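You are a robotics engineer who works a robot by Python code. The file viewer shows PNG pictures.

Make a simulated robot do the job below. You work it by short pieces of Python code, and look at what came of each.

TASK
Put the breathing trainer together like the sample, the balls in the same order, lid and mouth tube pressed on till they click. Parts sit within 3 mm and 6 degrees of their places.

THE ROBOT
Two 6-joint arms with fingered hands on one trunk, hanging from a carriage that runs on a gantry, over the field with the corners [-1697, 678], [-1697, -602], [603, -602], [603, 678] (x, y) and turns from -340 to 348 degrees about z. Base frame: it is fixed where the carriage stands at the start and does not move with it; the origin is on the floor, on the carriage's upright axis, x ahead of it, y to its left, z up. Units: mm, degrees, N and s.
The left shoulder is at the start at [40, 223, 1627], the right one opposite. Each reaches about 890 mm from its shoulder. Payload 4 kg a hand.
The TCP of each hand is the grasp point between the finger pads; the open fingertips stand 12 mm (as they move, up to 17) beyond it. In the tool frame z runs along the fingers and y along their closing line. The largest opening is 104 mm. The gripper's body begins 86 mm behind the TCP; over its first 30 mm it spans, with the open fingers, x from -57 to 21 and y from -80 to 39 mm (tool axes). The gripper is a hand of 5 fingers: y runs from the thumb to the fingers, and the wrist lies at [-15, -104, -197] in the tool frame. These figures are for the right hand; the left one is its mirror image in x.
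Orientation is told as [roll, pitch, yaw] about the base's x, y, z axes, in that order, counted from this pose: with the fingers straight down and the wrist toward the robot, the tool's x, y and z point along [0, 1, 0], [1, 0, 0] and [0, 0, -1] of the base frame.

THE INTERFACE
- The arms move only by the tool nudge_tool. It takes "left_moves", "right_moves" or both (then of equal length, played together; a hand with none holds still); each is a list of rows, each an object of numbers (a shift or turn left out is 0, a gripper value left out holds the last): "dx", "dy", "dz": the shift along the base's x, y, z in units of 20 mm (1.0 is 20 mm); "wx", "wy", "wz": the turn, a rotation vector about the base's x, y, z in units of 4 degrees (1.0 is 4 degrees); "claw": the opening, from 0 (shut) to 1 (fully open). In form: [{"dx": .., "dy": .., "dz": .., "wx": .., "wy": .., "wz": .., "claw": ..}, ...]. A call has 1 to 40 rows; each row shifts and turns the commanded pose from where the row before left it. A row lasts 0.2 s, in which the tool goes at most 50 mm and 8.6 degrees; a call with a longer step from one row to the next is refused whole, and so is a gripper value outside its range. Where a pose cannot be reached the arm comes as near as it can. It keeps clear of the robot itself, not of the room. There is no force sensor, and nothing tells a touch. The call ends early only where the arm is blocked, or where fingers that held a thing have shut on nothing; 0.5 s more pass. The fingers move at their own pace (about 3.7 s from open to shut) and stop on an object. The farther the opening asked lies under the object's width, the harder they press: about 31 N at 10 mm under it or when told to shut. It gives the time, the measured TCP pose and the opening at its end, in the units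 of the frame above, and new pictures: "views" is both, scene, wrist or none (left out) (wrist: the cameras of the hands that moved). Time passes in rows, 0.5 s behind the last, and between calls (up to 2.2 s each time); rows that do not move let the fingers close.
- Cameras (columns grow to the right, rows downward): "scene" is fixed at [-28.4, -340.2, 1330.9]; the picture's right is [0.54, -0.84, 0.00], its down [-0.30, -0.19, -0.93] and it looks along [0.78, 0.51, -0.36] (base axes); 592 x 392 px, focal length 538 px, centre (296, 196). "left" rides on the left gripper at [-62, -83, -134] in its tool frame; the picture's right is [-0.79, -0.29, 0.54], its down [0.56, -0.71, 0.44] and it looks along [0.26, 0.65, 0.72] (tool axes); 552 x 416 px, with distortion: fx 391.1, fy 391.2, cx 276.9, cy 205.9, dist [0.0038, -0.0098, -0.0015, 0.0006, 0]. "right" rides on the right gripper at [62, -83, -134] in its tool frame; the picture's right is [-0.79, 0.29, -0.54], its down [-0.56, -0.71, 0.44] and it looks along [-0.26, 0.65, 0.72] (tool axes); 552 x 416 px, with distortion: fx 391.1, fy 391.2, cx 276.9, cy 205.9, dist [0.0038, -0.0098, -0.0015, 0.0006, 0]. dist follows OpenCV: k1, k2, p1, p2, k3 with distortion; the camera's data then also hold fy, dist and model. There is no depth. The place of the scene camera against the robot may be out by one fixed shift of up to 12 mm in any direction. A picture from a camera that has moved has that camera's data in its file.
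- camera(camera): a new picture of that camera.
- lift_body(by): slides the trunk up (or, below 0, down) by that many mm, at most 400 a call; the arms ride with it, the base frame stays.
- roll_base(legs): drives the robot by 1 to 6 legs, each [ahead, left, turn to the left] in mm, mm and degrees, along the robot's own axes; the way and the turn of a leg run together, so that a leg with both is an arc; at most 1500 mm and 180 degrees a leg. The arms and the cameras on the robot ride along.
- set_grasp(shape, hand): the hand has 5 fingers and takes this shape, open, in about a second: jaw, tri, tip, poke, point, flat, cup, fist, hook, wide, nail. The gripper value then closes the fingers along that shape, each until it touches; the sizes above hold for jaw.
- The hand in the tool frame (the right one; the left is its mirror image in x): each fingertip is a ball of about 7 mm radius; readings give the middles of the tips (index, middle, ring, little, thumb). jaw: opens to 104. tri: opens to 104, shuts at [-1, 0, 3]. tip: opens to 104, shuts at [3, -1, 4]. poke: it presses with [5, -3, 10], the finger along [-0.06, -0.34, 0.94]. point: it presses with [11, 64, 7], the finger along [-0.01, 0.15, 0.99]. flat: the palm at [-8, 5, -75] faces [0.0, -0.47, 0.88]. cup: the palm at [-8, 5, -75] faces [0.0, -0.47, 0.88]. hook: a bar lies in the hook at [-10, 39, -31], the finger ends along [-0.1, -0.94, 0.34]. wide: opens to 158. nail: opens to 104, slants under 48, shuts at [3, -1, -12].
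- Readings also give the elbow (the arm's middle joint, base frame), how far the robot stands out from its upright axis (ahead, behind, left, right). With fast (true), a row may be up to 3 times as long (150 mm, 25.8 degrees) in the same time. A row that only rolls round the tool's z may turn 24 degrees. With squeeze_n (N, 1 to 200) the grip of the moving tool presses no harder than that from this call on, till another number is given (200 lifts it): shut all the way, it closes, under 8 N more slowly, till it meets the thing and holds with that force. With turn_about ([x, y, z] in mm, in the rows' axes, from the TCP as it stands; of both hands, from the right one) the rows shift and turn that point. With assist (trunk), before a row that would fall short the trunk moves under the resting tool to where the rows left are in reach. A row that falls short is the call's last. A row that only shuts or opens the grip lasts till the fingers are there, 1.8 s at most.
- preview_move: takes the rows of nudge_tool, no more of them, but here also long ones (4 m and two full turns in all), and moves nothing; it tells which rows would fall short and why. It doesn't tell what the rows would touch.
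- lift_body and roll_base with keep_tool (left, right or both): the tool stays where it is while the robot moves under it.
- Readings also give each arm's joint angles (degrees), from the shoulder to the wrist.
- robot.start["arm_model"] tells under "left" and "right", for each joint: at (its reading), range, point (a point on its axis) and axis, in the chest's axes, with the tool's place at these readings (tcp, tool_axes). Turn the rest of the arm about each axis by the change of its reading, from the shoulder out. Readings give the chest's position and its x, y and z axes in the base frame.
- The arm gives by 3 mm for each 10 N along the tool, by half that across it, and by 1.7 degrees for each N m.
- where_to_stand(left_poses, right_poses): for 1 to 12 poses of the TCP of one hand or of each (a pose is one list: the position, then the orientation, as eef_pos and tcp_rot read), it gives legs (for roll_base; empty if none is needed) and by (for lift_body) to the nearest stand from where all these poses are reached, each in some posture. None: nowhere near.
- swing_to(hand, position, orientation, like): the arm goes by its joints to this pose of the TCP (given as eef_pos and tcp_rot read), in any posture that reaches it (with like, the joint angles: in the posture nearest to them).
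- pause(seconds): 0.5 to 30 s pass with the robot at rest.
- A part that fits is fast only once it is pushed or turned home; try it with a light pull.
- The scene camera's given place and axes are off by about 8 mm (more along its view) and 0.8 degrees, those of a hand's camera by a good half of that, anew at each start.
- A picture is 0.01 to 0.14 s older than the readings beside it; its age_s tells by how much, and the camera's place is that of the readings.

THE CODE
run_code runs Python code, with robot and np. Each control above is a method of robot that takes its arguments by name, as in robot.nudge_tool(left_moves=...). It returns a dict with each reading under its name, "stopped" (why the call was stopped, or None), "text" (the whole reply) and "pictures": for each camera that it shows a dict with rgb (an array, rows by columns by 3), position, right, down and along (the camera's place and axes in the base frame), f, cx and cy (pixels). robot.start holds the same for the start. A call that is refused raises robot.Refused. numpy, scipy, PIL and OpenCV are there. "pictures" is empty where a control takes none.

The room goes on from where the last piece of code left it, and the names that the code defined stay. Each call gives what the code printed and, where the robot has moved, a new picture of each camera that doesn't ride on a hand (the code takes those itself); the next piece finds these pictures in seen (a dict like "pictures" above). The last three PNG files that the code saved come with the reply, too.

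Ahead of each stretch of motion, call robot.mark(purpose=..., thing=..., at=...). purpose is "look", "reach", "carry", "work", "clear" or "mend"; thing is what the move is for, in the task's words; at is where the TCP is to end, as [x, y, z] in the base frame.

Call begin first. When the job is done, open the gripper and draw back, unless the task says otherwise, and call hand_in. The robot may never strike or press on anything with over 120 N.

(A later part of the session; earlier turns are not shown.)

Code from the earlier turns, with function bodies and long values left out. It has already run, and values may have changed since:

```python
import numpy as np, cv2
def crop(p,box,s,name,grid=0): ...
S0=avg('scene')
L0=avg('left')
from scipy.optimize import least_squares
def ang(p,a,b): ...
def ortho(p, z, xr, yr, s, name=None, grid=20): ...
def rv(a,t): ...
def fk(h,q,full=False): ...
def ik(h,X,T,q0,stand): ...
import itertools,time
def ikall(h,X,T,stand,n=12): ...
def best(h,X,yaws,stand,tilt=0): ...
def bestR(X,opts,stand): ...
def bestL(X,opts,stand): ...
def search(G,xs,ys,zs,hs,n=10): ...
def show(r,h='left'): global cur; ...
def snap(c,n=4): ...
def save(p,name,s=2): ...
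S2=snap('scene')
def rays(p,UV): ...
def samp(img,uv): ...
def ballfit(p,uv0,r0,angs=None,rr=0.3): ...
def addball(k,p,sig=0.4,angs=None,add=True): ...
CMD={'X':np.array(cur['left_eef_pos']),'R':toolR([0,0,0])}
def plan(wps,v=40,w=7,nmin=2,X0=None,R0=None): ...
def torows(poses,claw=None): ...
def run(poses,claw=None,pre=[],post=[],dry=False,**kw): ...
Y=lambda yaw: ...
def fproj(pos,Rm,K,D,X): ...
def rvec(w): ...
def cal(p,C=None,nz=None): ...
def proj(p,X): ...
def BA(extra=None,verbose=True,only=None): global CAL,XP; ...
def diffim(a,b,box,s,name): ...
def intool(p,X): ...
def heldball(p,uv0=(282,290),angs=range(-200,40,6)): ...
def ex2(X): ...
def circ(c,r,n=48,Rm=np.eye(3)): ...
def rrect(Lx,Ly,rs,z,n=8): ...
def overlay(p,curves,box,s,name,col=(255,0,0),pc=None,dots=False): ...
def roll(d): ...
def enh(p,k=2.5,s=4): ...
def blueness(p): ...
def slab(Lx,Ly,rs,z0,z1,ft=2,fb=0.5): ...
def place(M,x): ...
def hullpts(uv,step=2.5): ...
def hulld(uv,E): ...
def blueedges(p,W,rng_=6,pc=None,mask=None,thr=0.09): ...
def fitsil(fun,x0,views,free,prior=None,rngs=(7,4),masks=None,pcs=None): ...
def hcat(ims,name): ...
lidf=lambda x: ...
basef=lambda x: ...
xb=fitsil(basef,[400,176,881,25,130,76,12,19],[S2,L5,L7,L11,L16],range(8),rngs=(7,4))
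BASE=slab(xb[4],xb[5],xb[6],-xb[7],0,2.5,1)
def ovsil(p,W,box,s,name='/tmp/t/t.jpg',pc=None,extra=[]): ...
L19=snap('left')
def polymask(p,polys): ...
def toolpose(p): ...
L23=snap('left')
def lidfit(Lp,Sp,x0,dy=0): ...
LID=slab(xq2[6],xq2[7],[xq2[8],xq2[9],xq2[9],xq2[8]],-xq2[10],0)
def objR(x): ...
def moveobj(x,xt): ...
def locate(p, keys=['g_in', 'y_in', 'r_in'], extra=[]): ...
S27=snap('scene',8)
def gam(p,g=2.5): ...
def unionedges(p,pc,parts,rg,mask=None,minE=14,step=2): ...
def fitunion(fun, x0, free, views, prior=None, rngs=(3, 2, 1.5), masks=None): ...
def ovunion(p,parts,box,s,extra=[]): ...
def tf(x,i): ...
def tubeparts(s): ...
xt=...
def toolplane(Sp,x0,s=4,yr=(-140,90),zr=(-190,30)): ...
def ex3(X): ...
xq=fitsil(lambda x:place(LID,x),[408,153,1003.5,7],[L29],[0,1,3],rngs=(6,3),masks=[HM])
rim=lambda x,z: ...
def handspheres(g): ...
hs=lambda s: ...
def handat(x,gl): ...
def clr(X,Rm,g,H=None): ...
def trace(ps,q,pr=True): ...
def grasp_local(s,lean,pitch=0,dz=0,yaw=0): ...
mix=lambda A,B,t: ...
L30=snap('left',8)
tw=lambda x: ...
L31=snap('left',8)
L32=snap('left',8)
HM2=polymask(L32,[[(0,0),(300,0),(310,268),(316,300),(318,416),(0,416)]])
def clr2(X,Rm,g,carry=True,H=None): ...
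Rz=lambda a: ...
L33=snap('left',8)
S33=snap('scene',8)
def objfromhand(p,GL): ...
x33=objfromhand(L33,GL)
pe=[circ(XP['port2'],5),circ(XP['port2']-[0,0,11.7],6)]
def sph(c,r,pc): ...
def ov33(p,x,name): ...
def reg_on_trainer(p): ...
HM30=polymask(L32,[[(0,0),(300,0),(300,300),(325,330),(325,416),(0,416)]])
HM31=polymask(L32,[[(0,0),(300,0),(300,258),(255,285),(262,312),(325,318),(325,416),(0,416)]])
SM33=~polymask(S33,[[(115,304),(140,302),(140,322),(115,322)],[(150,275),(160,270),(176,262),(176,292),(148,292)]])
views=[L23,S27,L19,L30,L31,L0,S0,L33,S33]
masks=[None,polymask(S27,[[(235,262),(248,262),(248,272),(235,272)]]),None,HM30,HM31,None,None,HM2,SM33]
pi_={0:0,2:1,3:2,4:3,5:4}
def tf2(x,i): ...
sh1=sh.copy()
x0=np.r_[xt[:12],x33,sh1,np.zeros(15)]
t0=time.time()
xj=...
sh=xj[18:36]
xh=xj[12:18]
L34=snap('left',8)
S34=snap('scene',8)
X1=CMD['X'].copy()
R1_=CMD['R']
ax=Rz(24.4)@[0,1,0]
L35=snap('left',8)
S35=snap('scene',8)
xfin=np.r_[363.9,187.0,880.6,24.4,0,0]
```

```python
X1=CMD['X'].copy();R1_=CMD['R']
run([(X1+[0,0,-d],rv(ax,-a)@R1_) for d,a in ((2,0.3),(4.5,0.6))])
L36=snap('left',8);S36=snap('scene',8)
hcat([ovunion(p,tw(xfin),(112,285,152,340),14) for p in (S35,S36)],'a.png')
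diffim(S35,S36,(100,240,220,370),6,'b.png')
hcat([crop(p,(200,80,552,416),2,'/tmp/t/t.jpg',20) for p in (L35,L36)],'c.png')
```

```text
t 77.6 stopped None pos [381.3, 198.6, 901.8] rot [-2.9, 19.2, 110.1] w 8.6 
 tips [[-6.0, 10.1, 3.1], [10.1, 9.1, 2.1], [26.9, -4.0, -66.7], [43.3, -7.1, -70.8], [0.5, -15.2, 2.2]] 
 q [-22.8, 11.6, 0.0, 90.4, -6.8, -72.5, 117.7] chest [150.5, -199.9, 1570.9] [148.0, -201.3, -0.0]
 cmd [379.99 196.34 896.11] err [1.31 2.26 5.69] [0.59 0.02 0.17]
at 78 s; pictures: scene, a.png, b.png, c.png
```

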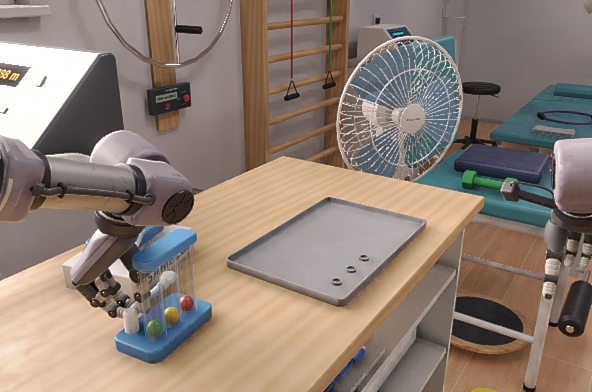

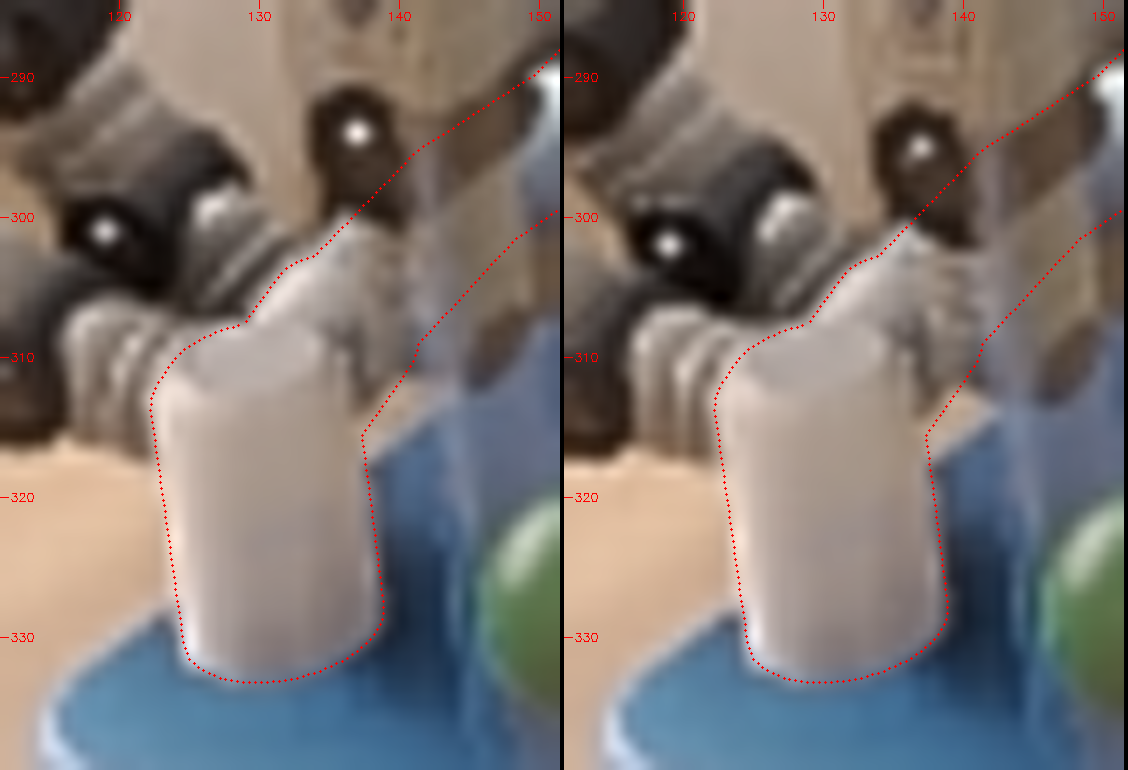

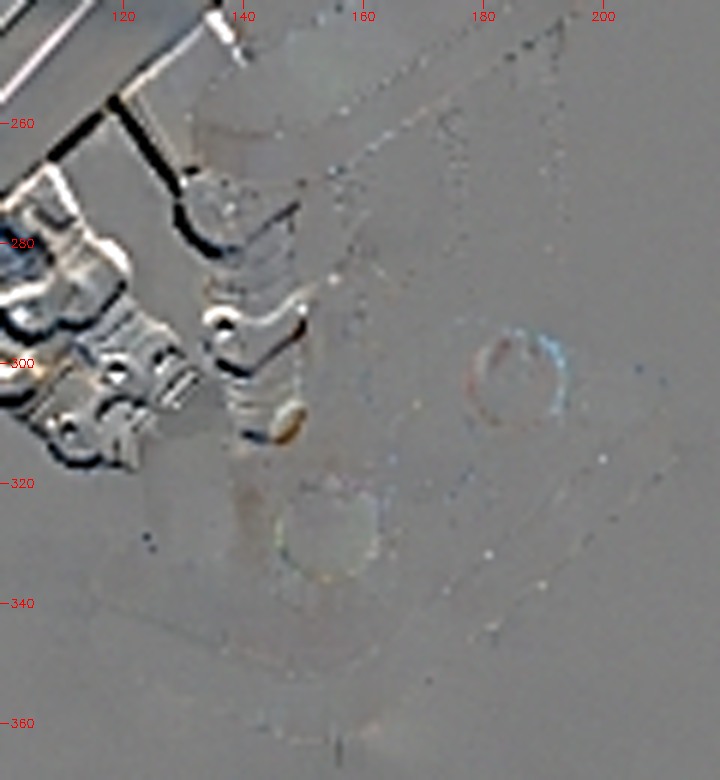

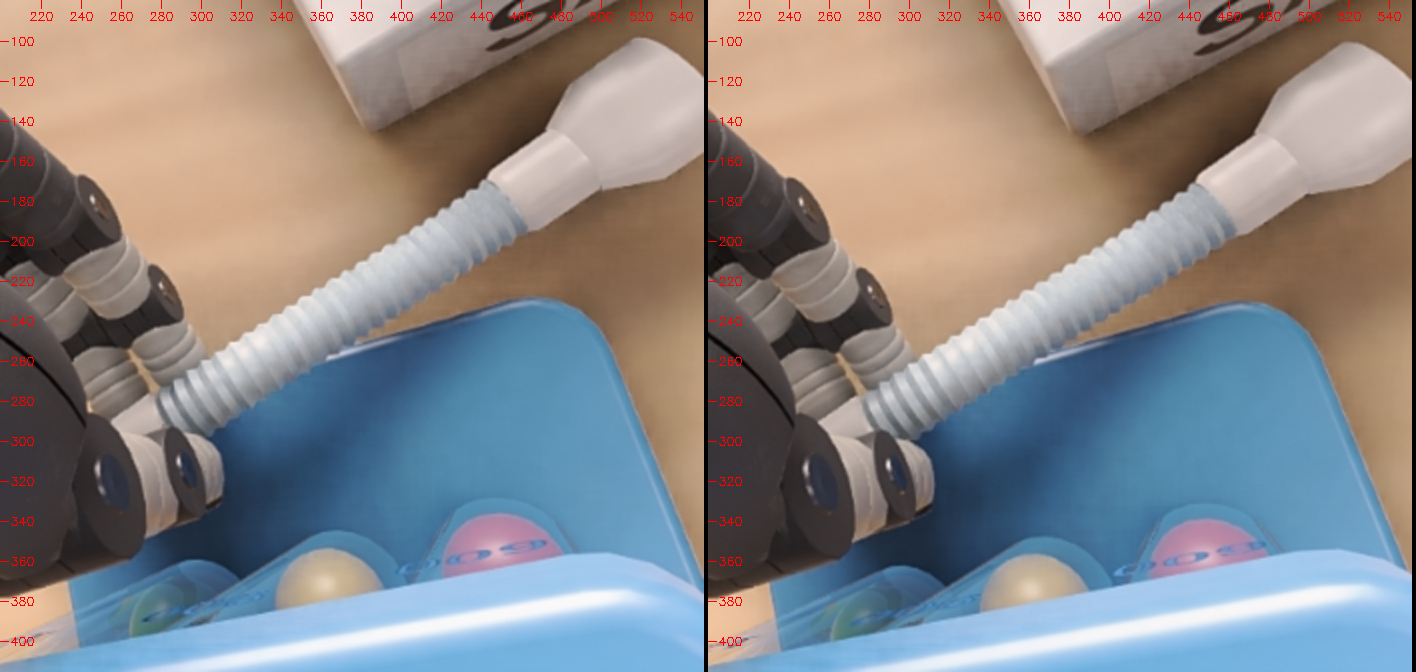

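```python
X1=CMD['X'].copy();R1_=CMD['R']
robot.mark(purpose='work',thing='mouth tube',at=(X1+[0,0,14]).round().tolist())
run([(X1+[0,0,d],rv(ax,a)@R1_) for d,a in ((4,0.6),(8,1.2),(11,1.6),(13,1.6),(14.2,1.6))])
L37=snap('left',8);S37=snap('scene',8)
hcat([ovunion(p,tw(xfin),(105,285,165,368),10) for p in (S36,S37)],'a.png')
diffim(S36,S37,(100,220,220,370),6,'b.png')
hcat([crop(p,(200,80,552,416),2,'/tmp/t/t.jpg',20) for p in (L36,L37)],'c.png')
```

```text
t 79.1 stopped None pos [379.3, 197.4, 909.9] rot [-1.2, 19.4, 110.8] w 7.3 
 tips [[-6.1, 9.7, 4.9], [9.9, 10.4, 2.9], [26.9, -4.0, -66.7], [43.3, -7.1, -70.8], [0.2, -14.4, 2.7]] 
 q [-22.6, 12.2, 0.0, 92.1, -5.3, -75.7, 117.0] chest [150.6, -200.4, 1570.8] [148.0, -201.3, -0.0]
 cmd [379.99 196.34 910.31] err [-0.69  1.06 -0.41] [0.51 0.   0.3 ]
at 79 s; pictures: scene, a.png, b.png, c.png
```

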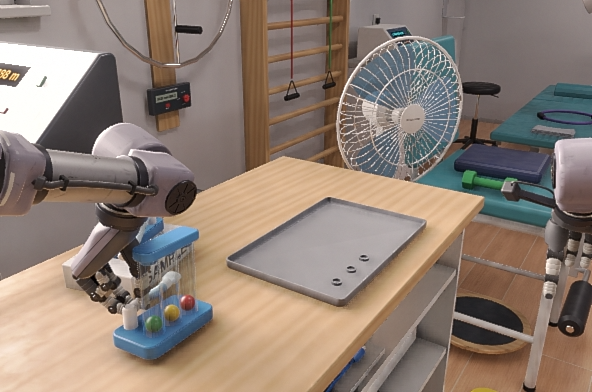

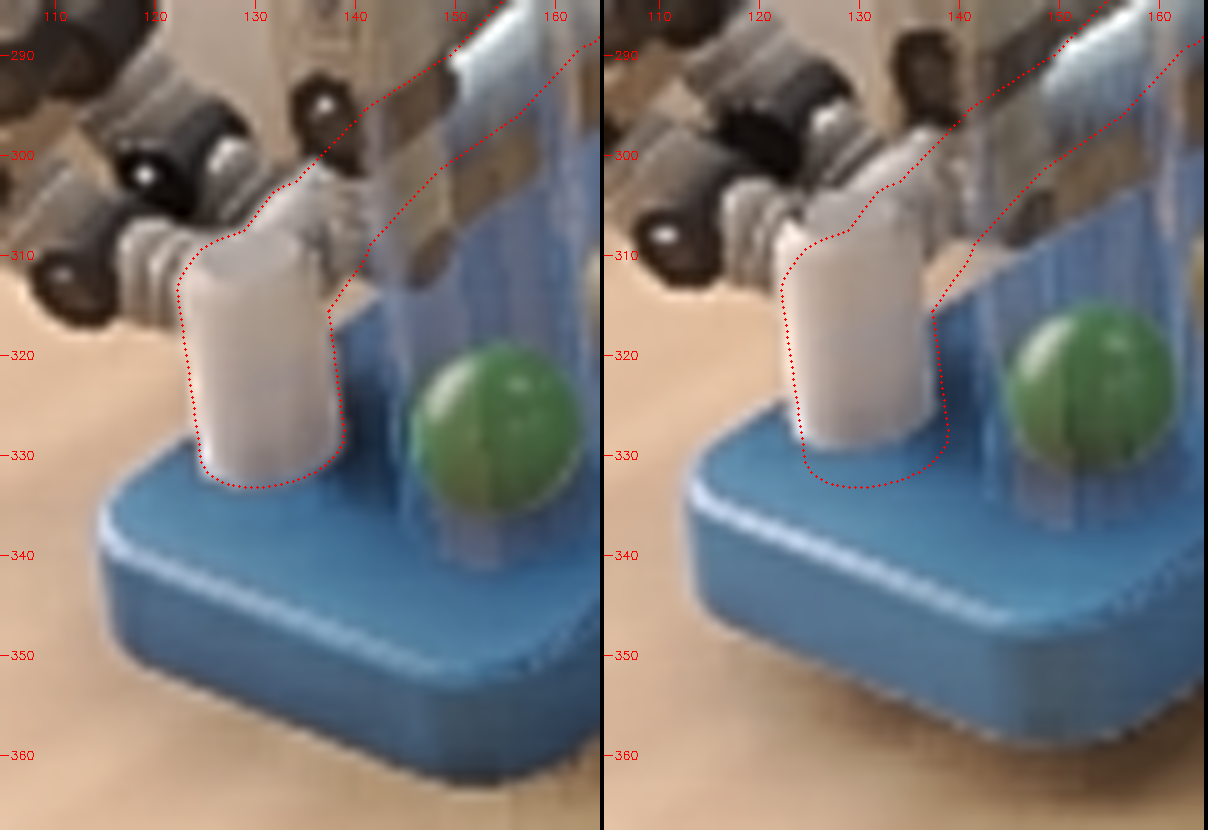

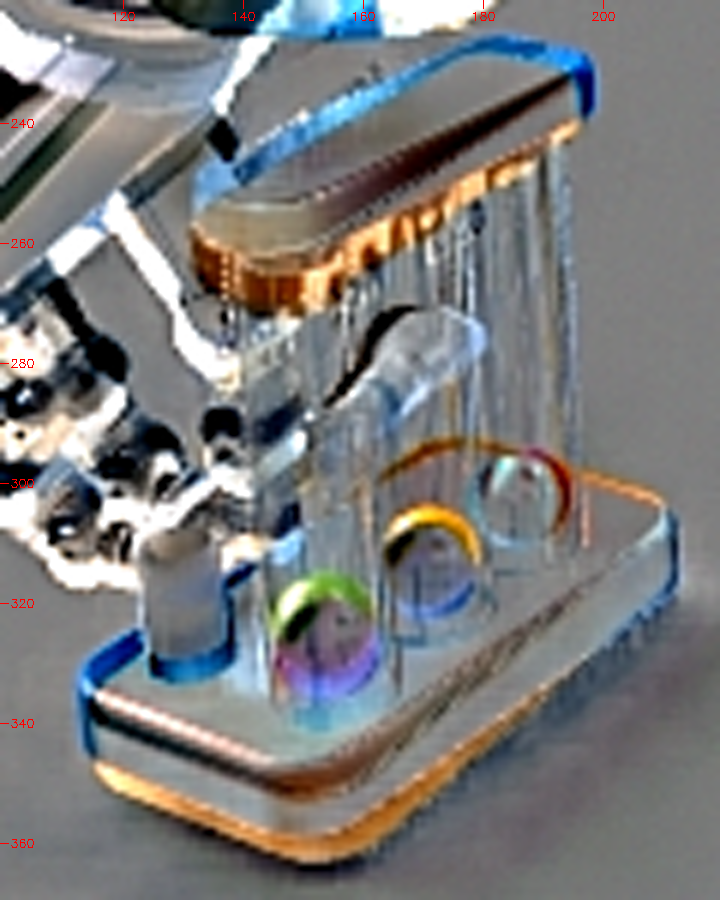

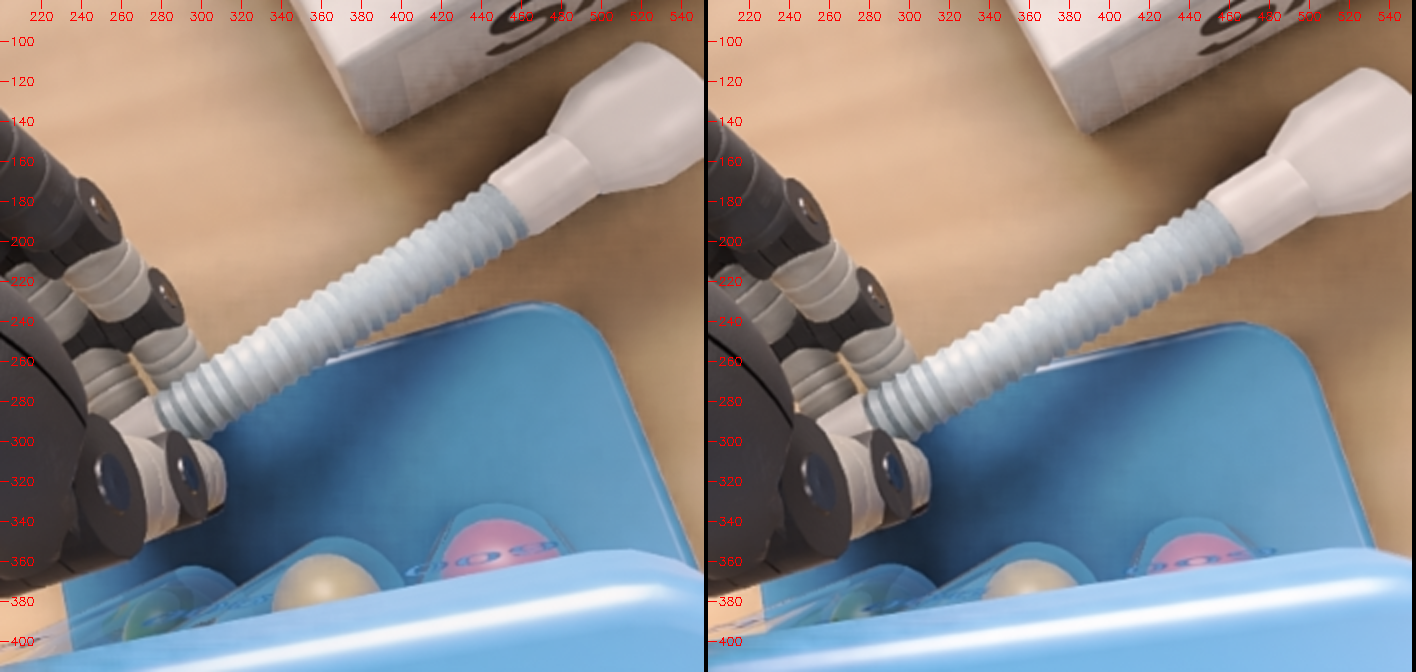

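```python
X1=CMD['X'].copy();R1_=CMD['R']
run([(X1+[0,0,-d],R1_) for d in (2,4,5.3)])
X1=CMD['X'].copy()
Xe=np.array([330,235,1060.]);Re=Rz(-20)@R1_
robot.mark(purpose='clear',thing='mouth tube',at=Xe.tolist())
run([],pre=[{'claw':0.23}])
L38=snap('left',8);S38=snap('scene',8)
ps=plan([(X1-R1_[:,2]*22,R1_),(X1+[-12,24,60],R1_),(Xe,Re)],v=22)
for X,Rm in ps: print(X.round(),clr2(X,Rm,24,False),clr2(X,Rm,60,False))
run(ps,dry=True)
hcat([ovunion(S38,tw(xfin),(100,220,220,370),6),ovunion(L38,tw(xfin),(200,80,552,416),2)],'a.png')
```

```text
t 80.0 stopped None pos [380.8, 197.3, 906.1] rot [-1.4, 19.6, 110.8] w 7.3 
 tips [[-6.1, 9.7, 4.9], [9.9, 10.4, 2.9], [26.9, -4.0, -66.7], [43.3, -7.1, -70.8], [0.2, -14.4, 2.7]] 
 q [-22.4, 12.0, 0.0, 91.2, -5.5, -74.8, 117.0] chest [150.6, -200.3, 1570.8] [148.0, -201.3, -0.0]
 cmd [379.99 196.34 905.01] err [0.81 0.96 1.09] [ 0.39 -0.24  0.36]
t 81.5 stopped None pos [380.9, 197.4, 906.2] rot [-1.3, 19.5, 110.9] w 24.8 
 tips [[-7.4, 19.2, 4.0], [10.3, 18.8, 4.3], [26.6, -7.1, -56.0], [42.1, -8.4, -62.8], [-0.3, -20.3, 3.1]] 
 q [-22.4, 12.1, 0.0, 91.2, -5.3, -75.0, 117.0] chest [150.6, -200.3, 1570.8] [148.0, -201.3, -0.0]
 cmd [379.99 196.34 905.01] err [0.91 1.06 1.19] [ 0.45 -0.12  0.43]
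[379. 199. 913.] [204   8  10  56  65] [200  -3   6  55  63]
[377. 204. 928.] [210  12   8  59  67] [206   2   3  57  65]
[373. 213. 946.] [219  20  16  65  69] [215   9   7  62  67]
[368. 220. 964.] [229  27  23  75  74] [226  14  12  72  71]
[363. 224. 982.] [241  33  29  89  83] [241  17  14  85  78]
[ 356.  228. 1000.] [253  41  35 105  94] [254  28  19 100  88]
[ 349.  232. 1019.] [267  53  43 123 108] [267  44  31 117 101]
[ 341.  234. 1038.] [283  69  55 141 124] [281  63  47 135 117]
[ 334.  235. 1052.] [296  83  67 157 139] [293  79  62 150 131]
[ 330.  235. 1060.] [303  90  74 165 143] [300  87  70 158 136]
10 every row is in reach
left fingertips at the last pose, as now bent (base frame): [[337.0, 252.0, 1050.0], [320.0, 252.0, 1050.0], [303.0, 247.0, 1115.0], [287.0, 247.0, 1122.0], [331.0, 216.0, 1064.0]]
at 82 s; pictures: scene, a.png
```

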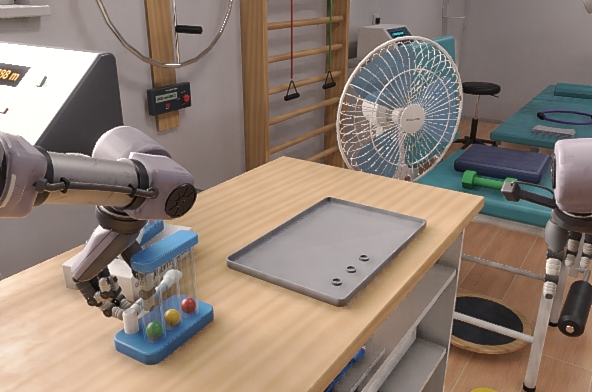

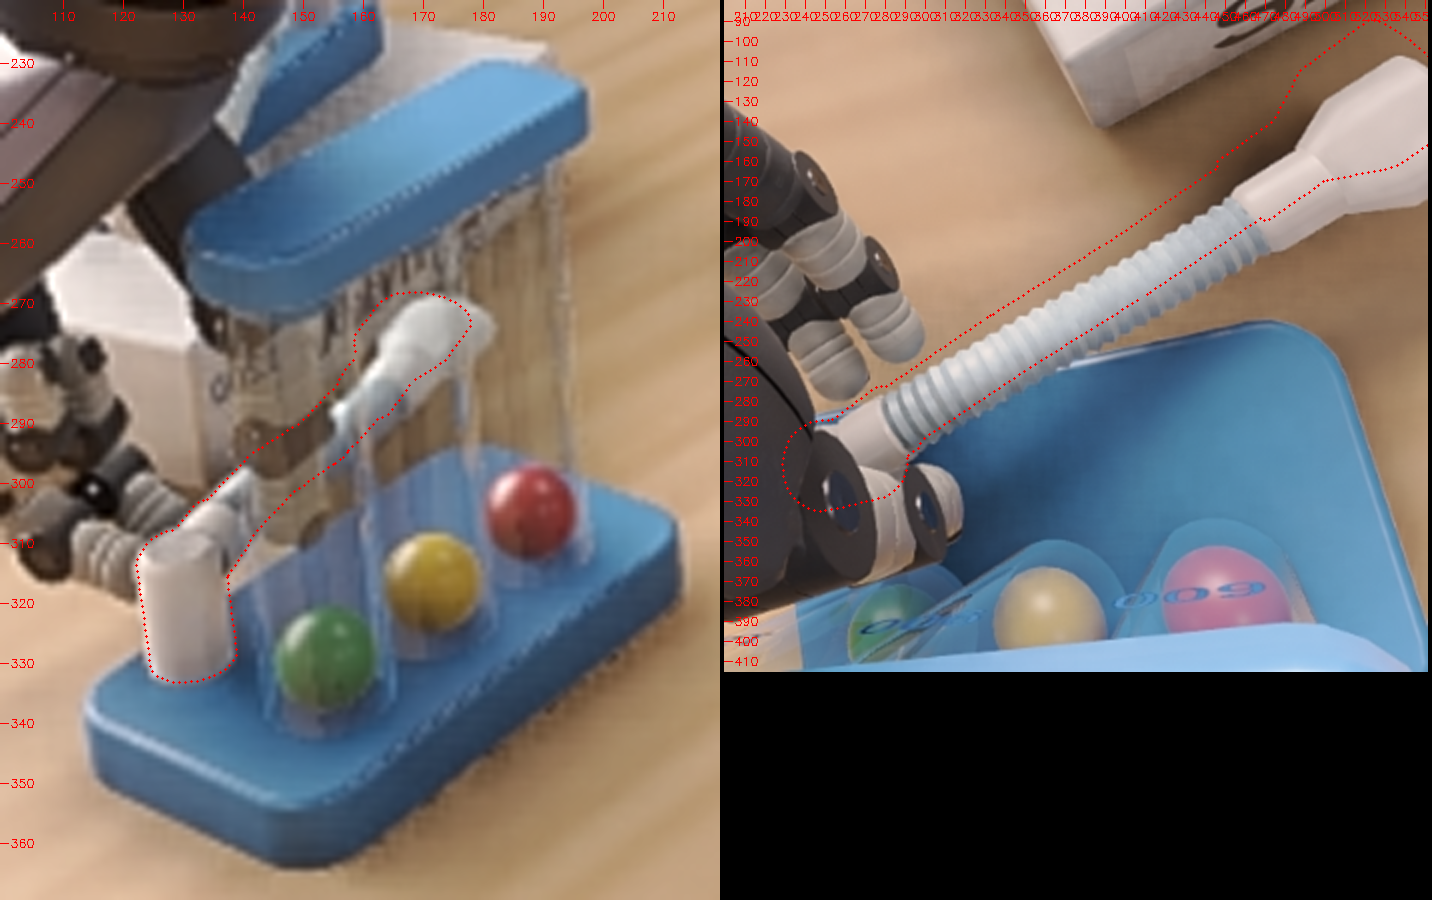

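```python
BM38=polymask(L38,[[(0,0),(552,0),(552,230),(385,230),(385,275),(330,416),(0,416)],[(0,385),(530,385),(530,416),(0,416)]])
SB38=polymask(S38,[[(120,300),(165,270),(165,315),(120,335)]])
xb3=fitsil(lambda x:place(BASE,x),[404.5,162.5,880.1,3.8],[S38],[0,1,3],rngs=(5,3),masks=[SB38])
xb3b=fitsil(lambda x:place(BASE,x),[404.5,162.5,880.1,3.8],[L38],[0,1,3],rngs=(9,4),masks=[BM38])
xq3=fitsil(lambda x:place(LID,x),[405.7,150.5,1003.5,3.8],[S38],[0,1,3],rngs=(5,3),masks=[polymask(S38,[[(120,210),(166,210),(166,242),(120,250)]])])
SM38=~polymask(S38,[[(118,320),(140,316),(140,336),(118,336)],[(160,285),(160,265),(186,262),(186,292),(158,296)]])
xg=np.array([363.4,186.3,880.5,21.2,0,0])
xf=fitunion(lambda x,i:tw(x),xg,range(6),[L38,S38],prior=lambda z:(z-xg)/[2,2,2,3,3,3],masks=[HM31,SM38])
print('relative yaw',xf[3]-xb3[3],xf[3]-xb3b[3],xf[3]-xq3[3],'sample 17.6')
hcat([ovunion(S38,tw(xf),(100,220,220,370),6),ovunion(L38,tw(xf),(200,80,552,416),2)],'a.png')
```

```text
fit [403.36 162.73 880.1    2.95] [(74, 0.31)]
fit [405.23 163.24 880.1    2.24] [(103, 0.2)]
fit [ 404.68  151.14 1003.5     2.98] [(60, 0.27)]
fit [362.59 185.92 881.07  20.94  -0.03  -0.05] [(240, 0.28), (74, 0.22)]
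relative yaw 17.99387242140698 18.697438546636494 17.959664800422928 sample 17.6
at 82 s; pictures: a.png
```

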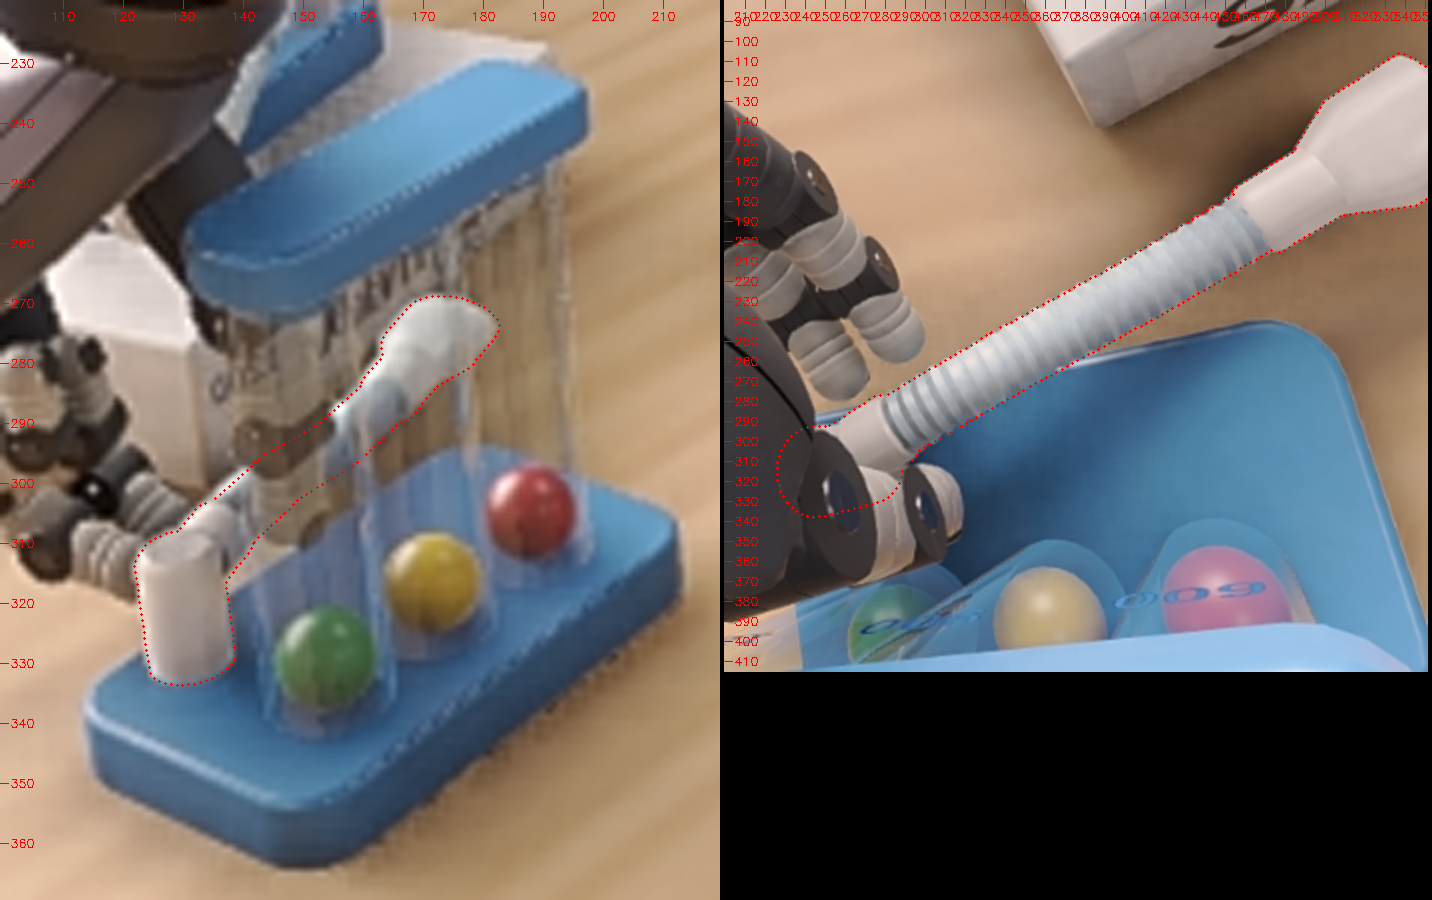

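```python
robot.mark(purpose='clear',thing='mouth tube',at=Xe.tolist())
run(ps,{4:0.6,7:1.0})
L39=snap('left',8);S39=snap('scene',8)
crop(S39,(55,140,235,375),5,'a.png');save(L39,'b.png');diffim(S2,S39,(50,140,460,380),3,'c.png')
xb4=fitsil(lambda x:place(BASE,x),xb3,[S39],[0,1,3],rngs=(3,),masks=[SB38]);print('base moved',xb4[:2]-xb[:2],xb4[3]-xb[3])
```

```text
t 84.0 stopped None pos [330.3, 235.2, 1060.6] rot [-1.3, 19.5, 90.8] w 96.9 
 tips [[-11.0, 55.7, 4.3], [9.8, 57.7, 4.0], [26.6, -7.1, -56.0], [42.7, -10.3, -61.4], [-0.2, -57.3, 1.6]] 
 q [-50.7, 45.9, 0.0, 127.5, 12.7, -77.9, 123.4] chest [150.7, -200.6, 1570.8] [148.0, -201.4, -0.0]
 cmd [ 330.  235. 1060.] err [0.3 0.2 0.6] [ 0.38 -0.27  0.33]
fit [403.29 162.75 880.1    2.89] [(72, 0.28)]
base moved [  0.4 -14.6] -22.08913003233003
at 84 s; pictures: scene, a.png, b.png, c.png
```

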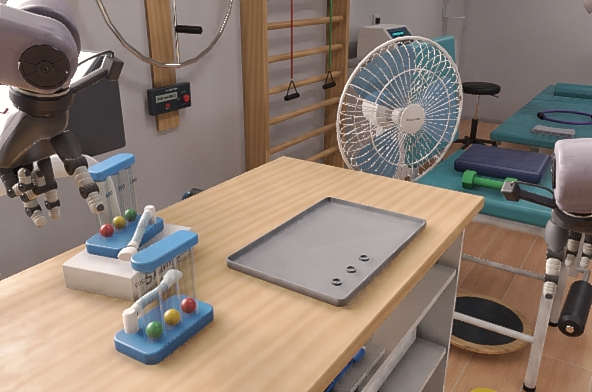

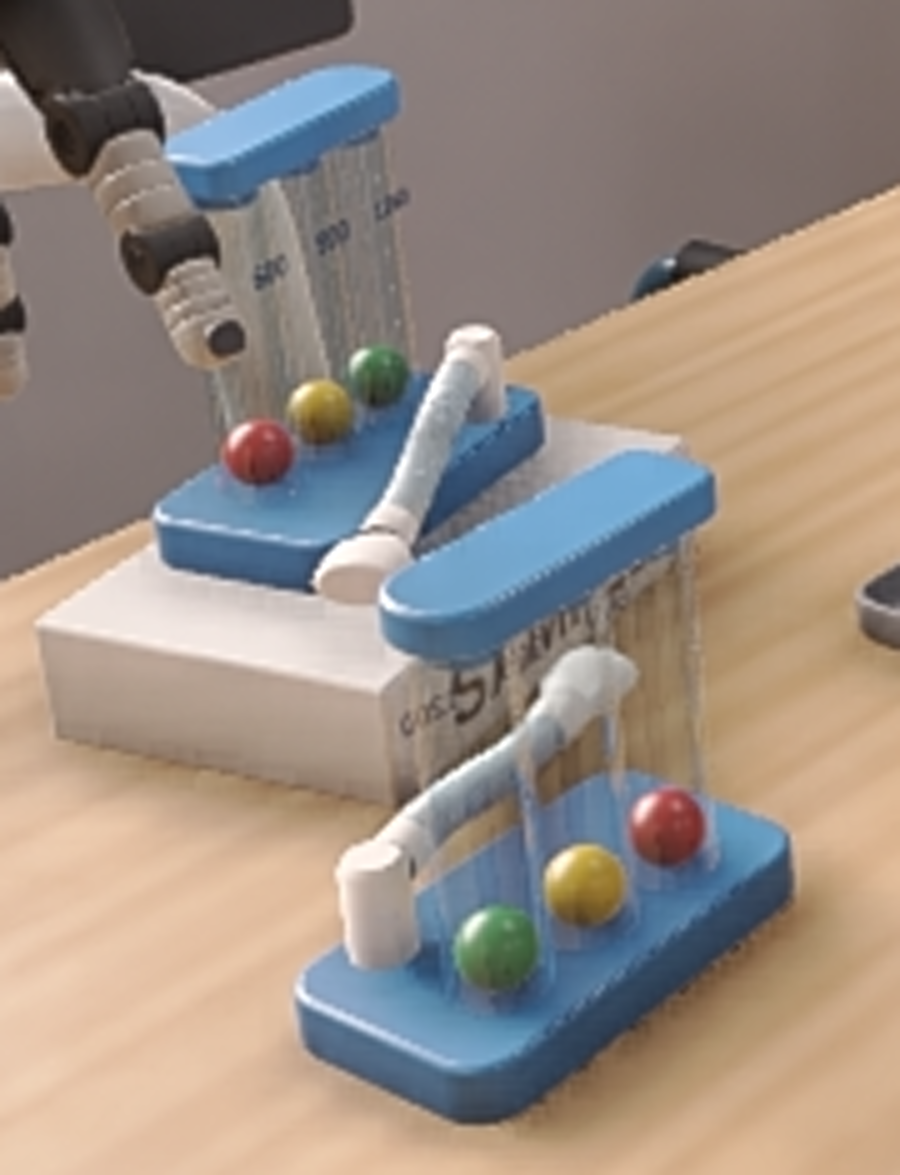

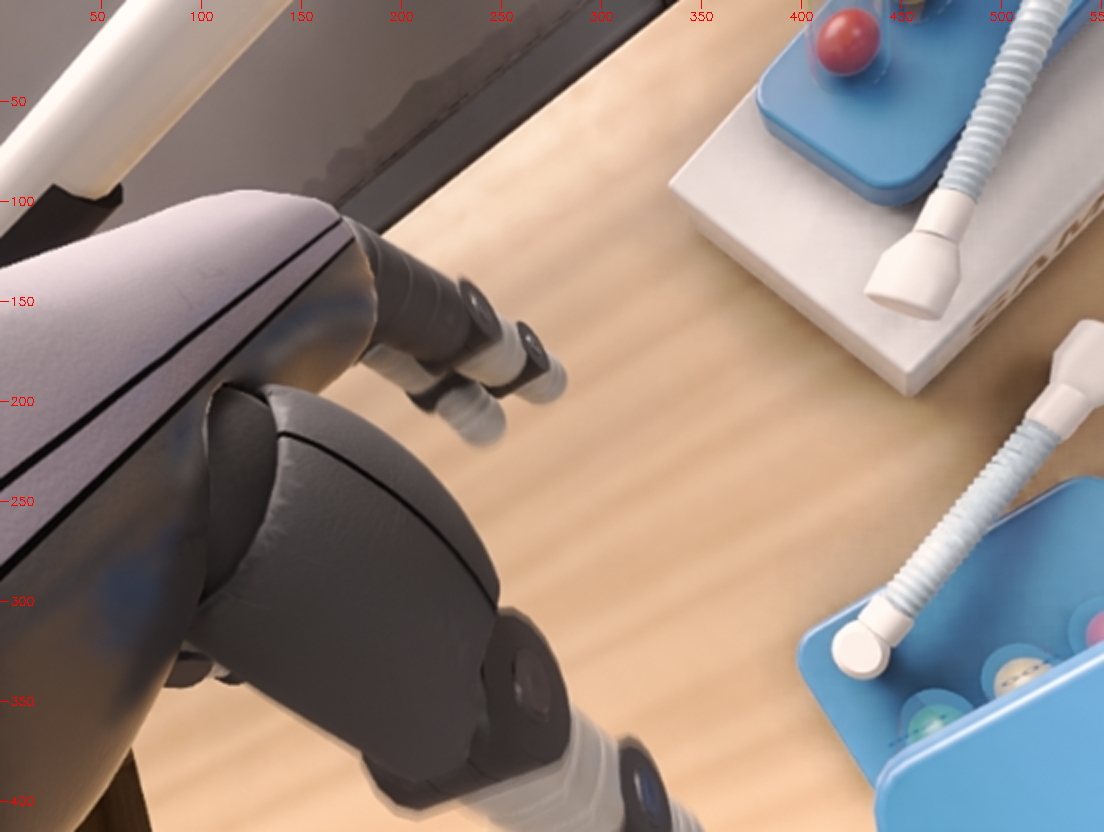

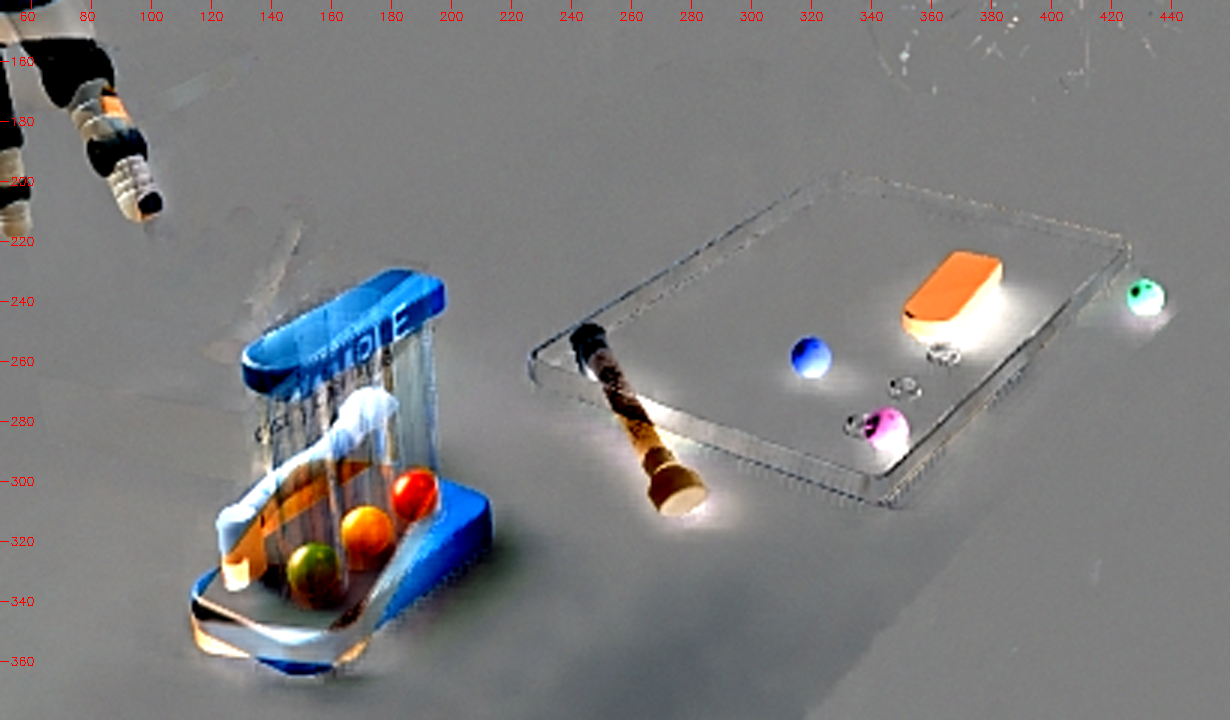

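Request:
hand_in()

```text
Handed in.
```

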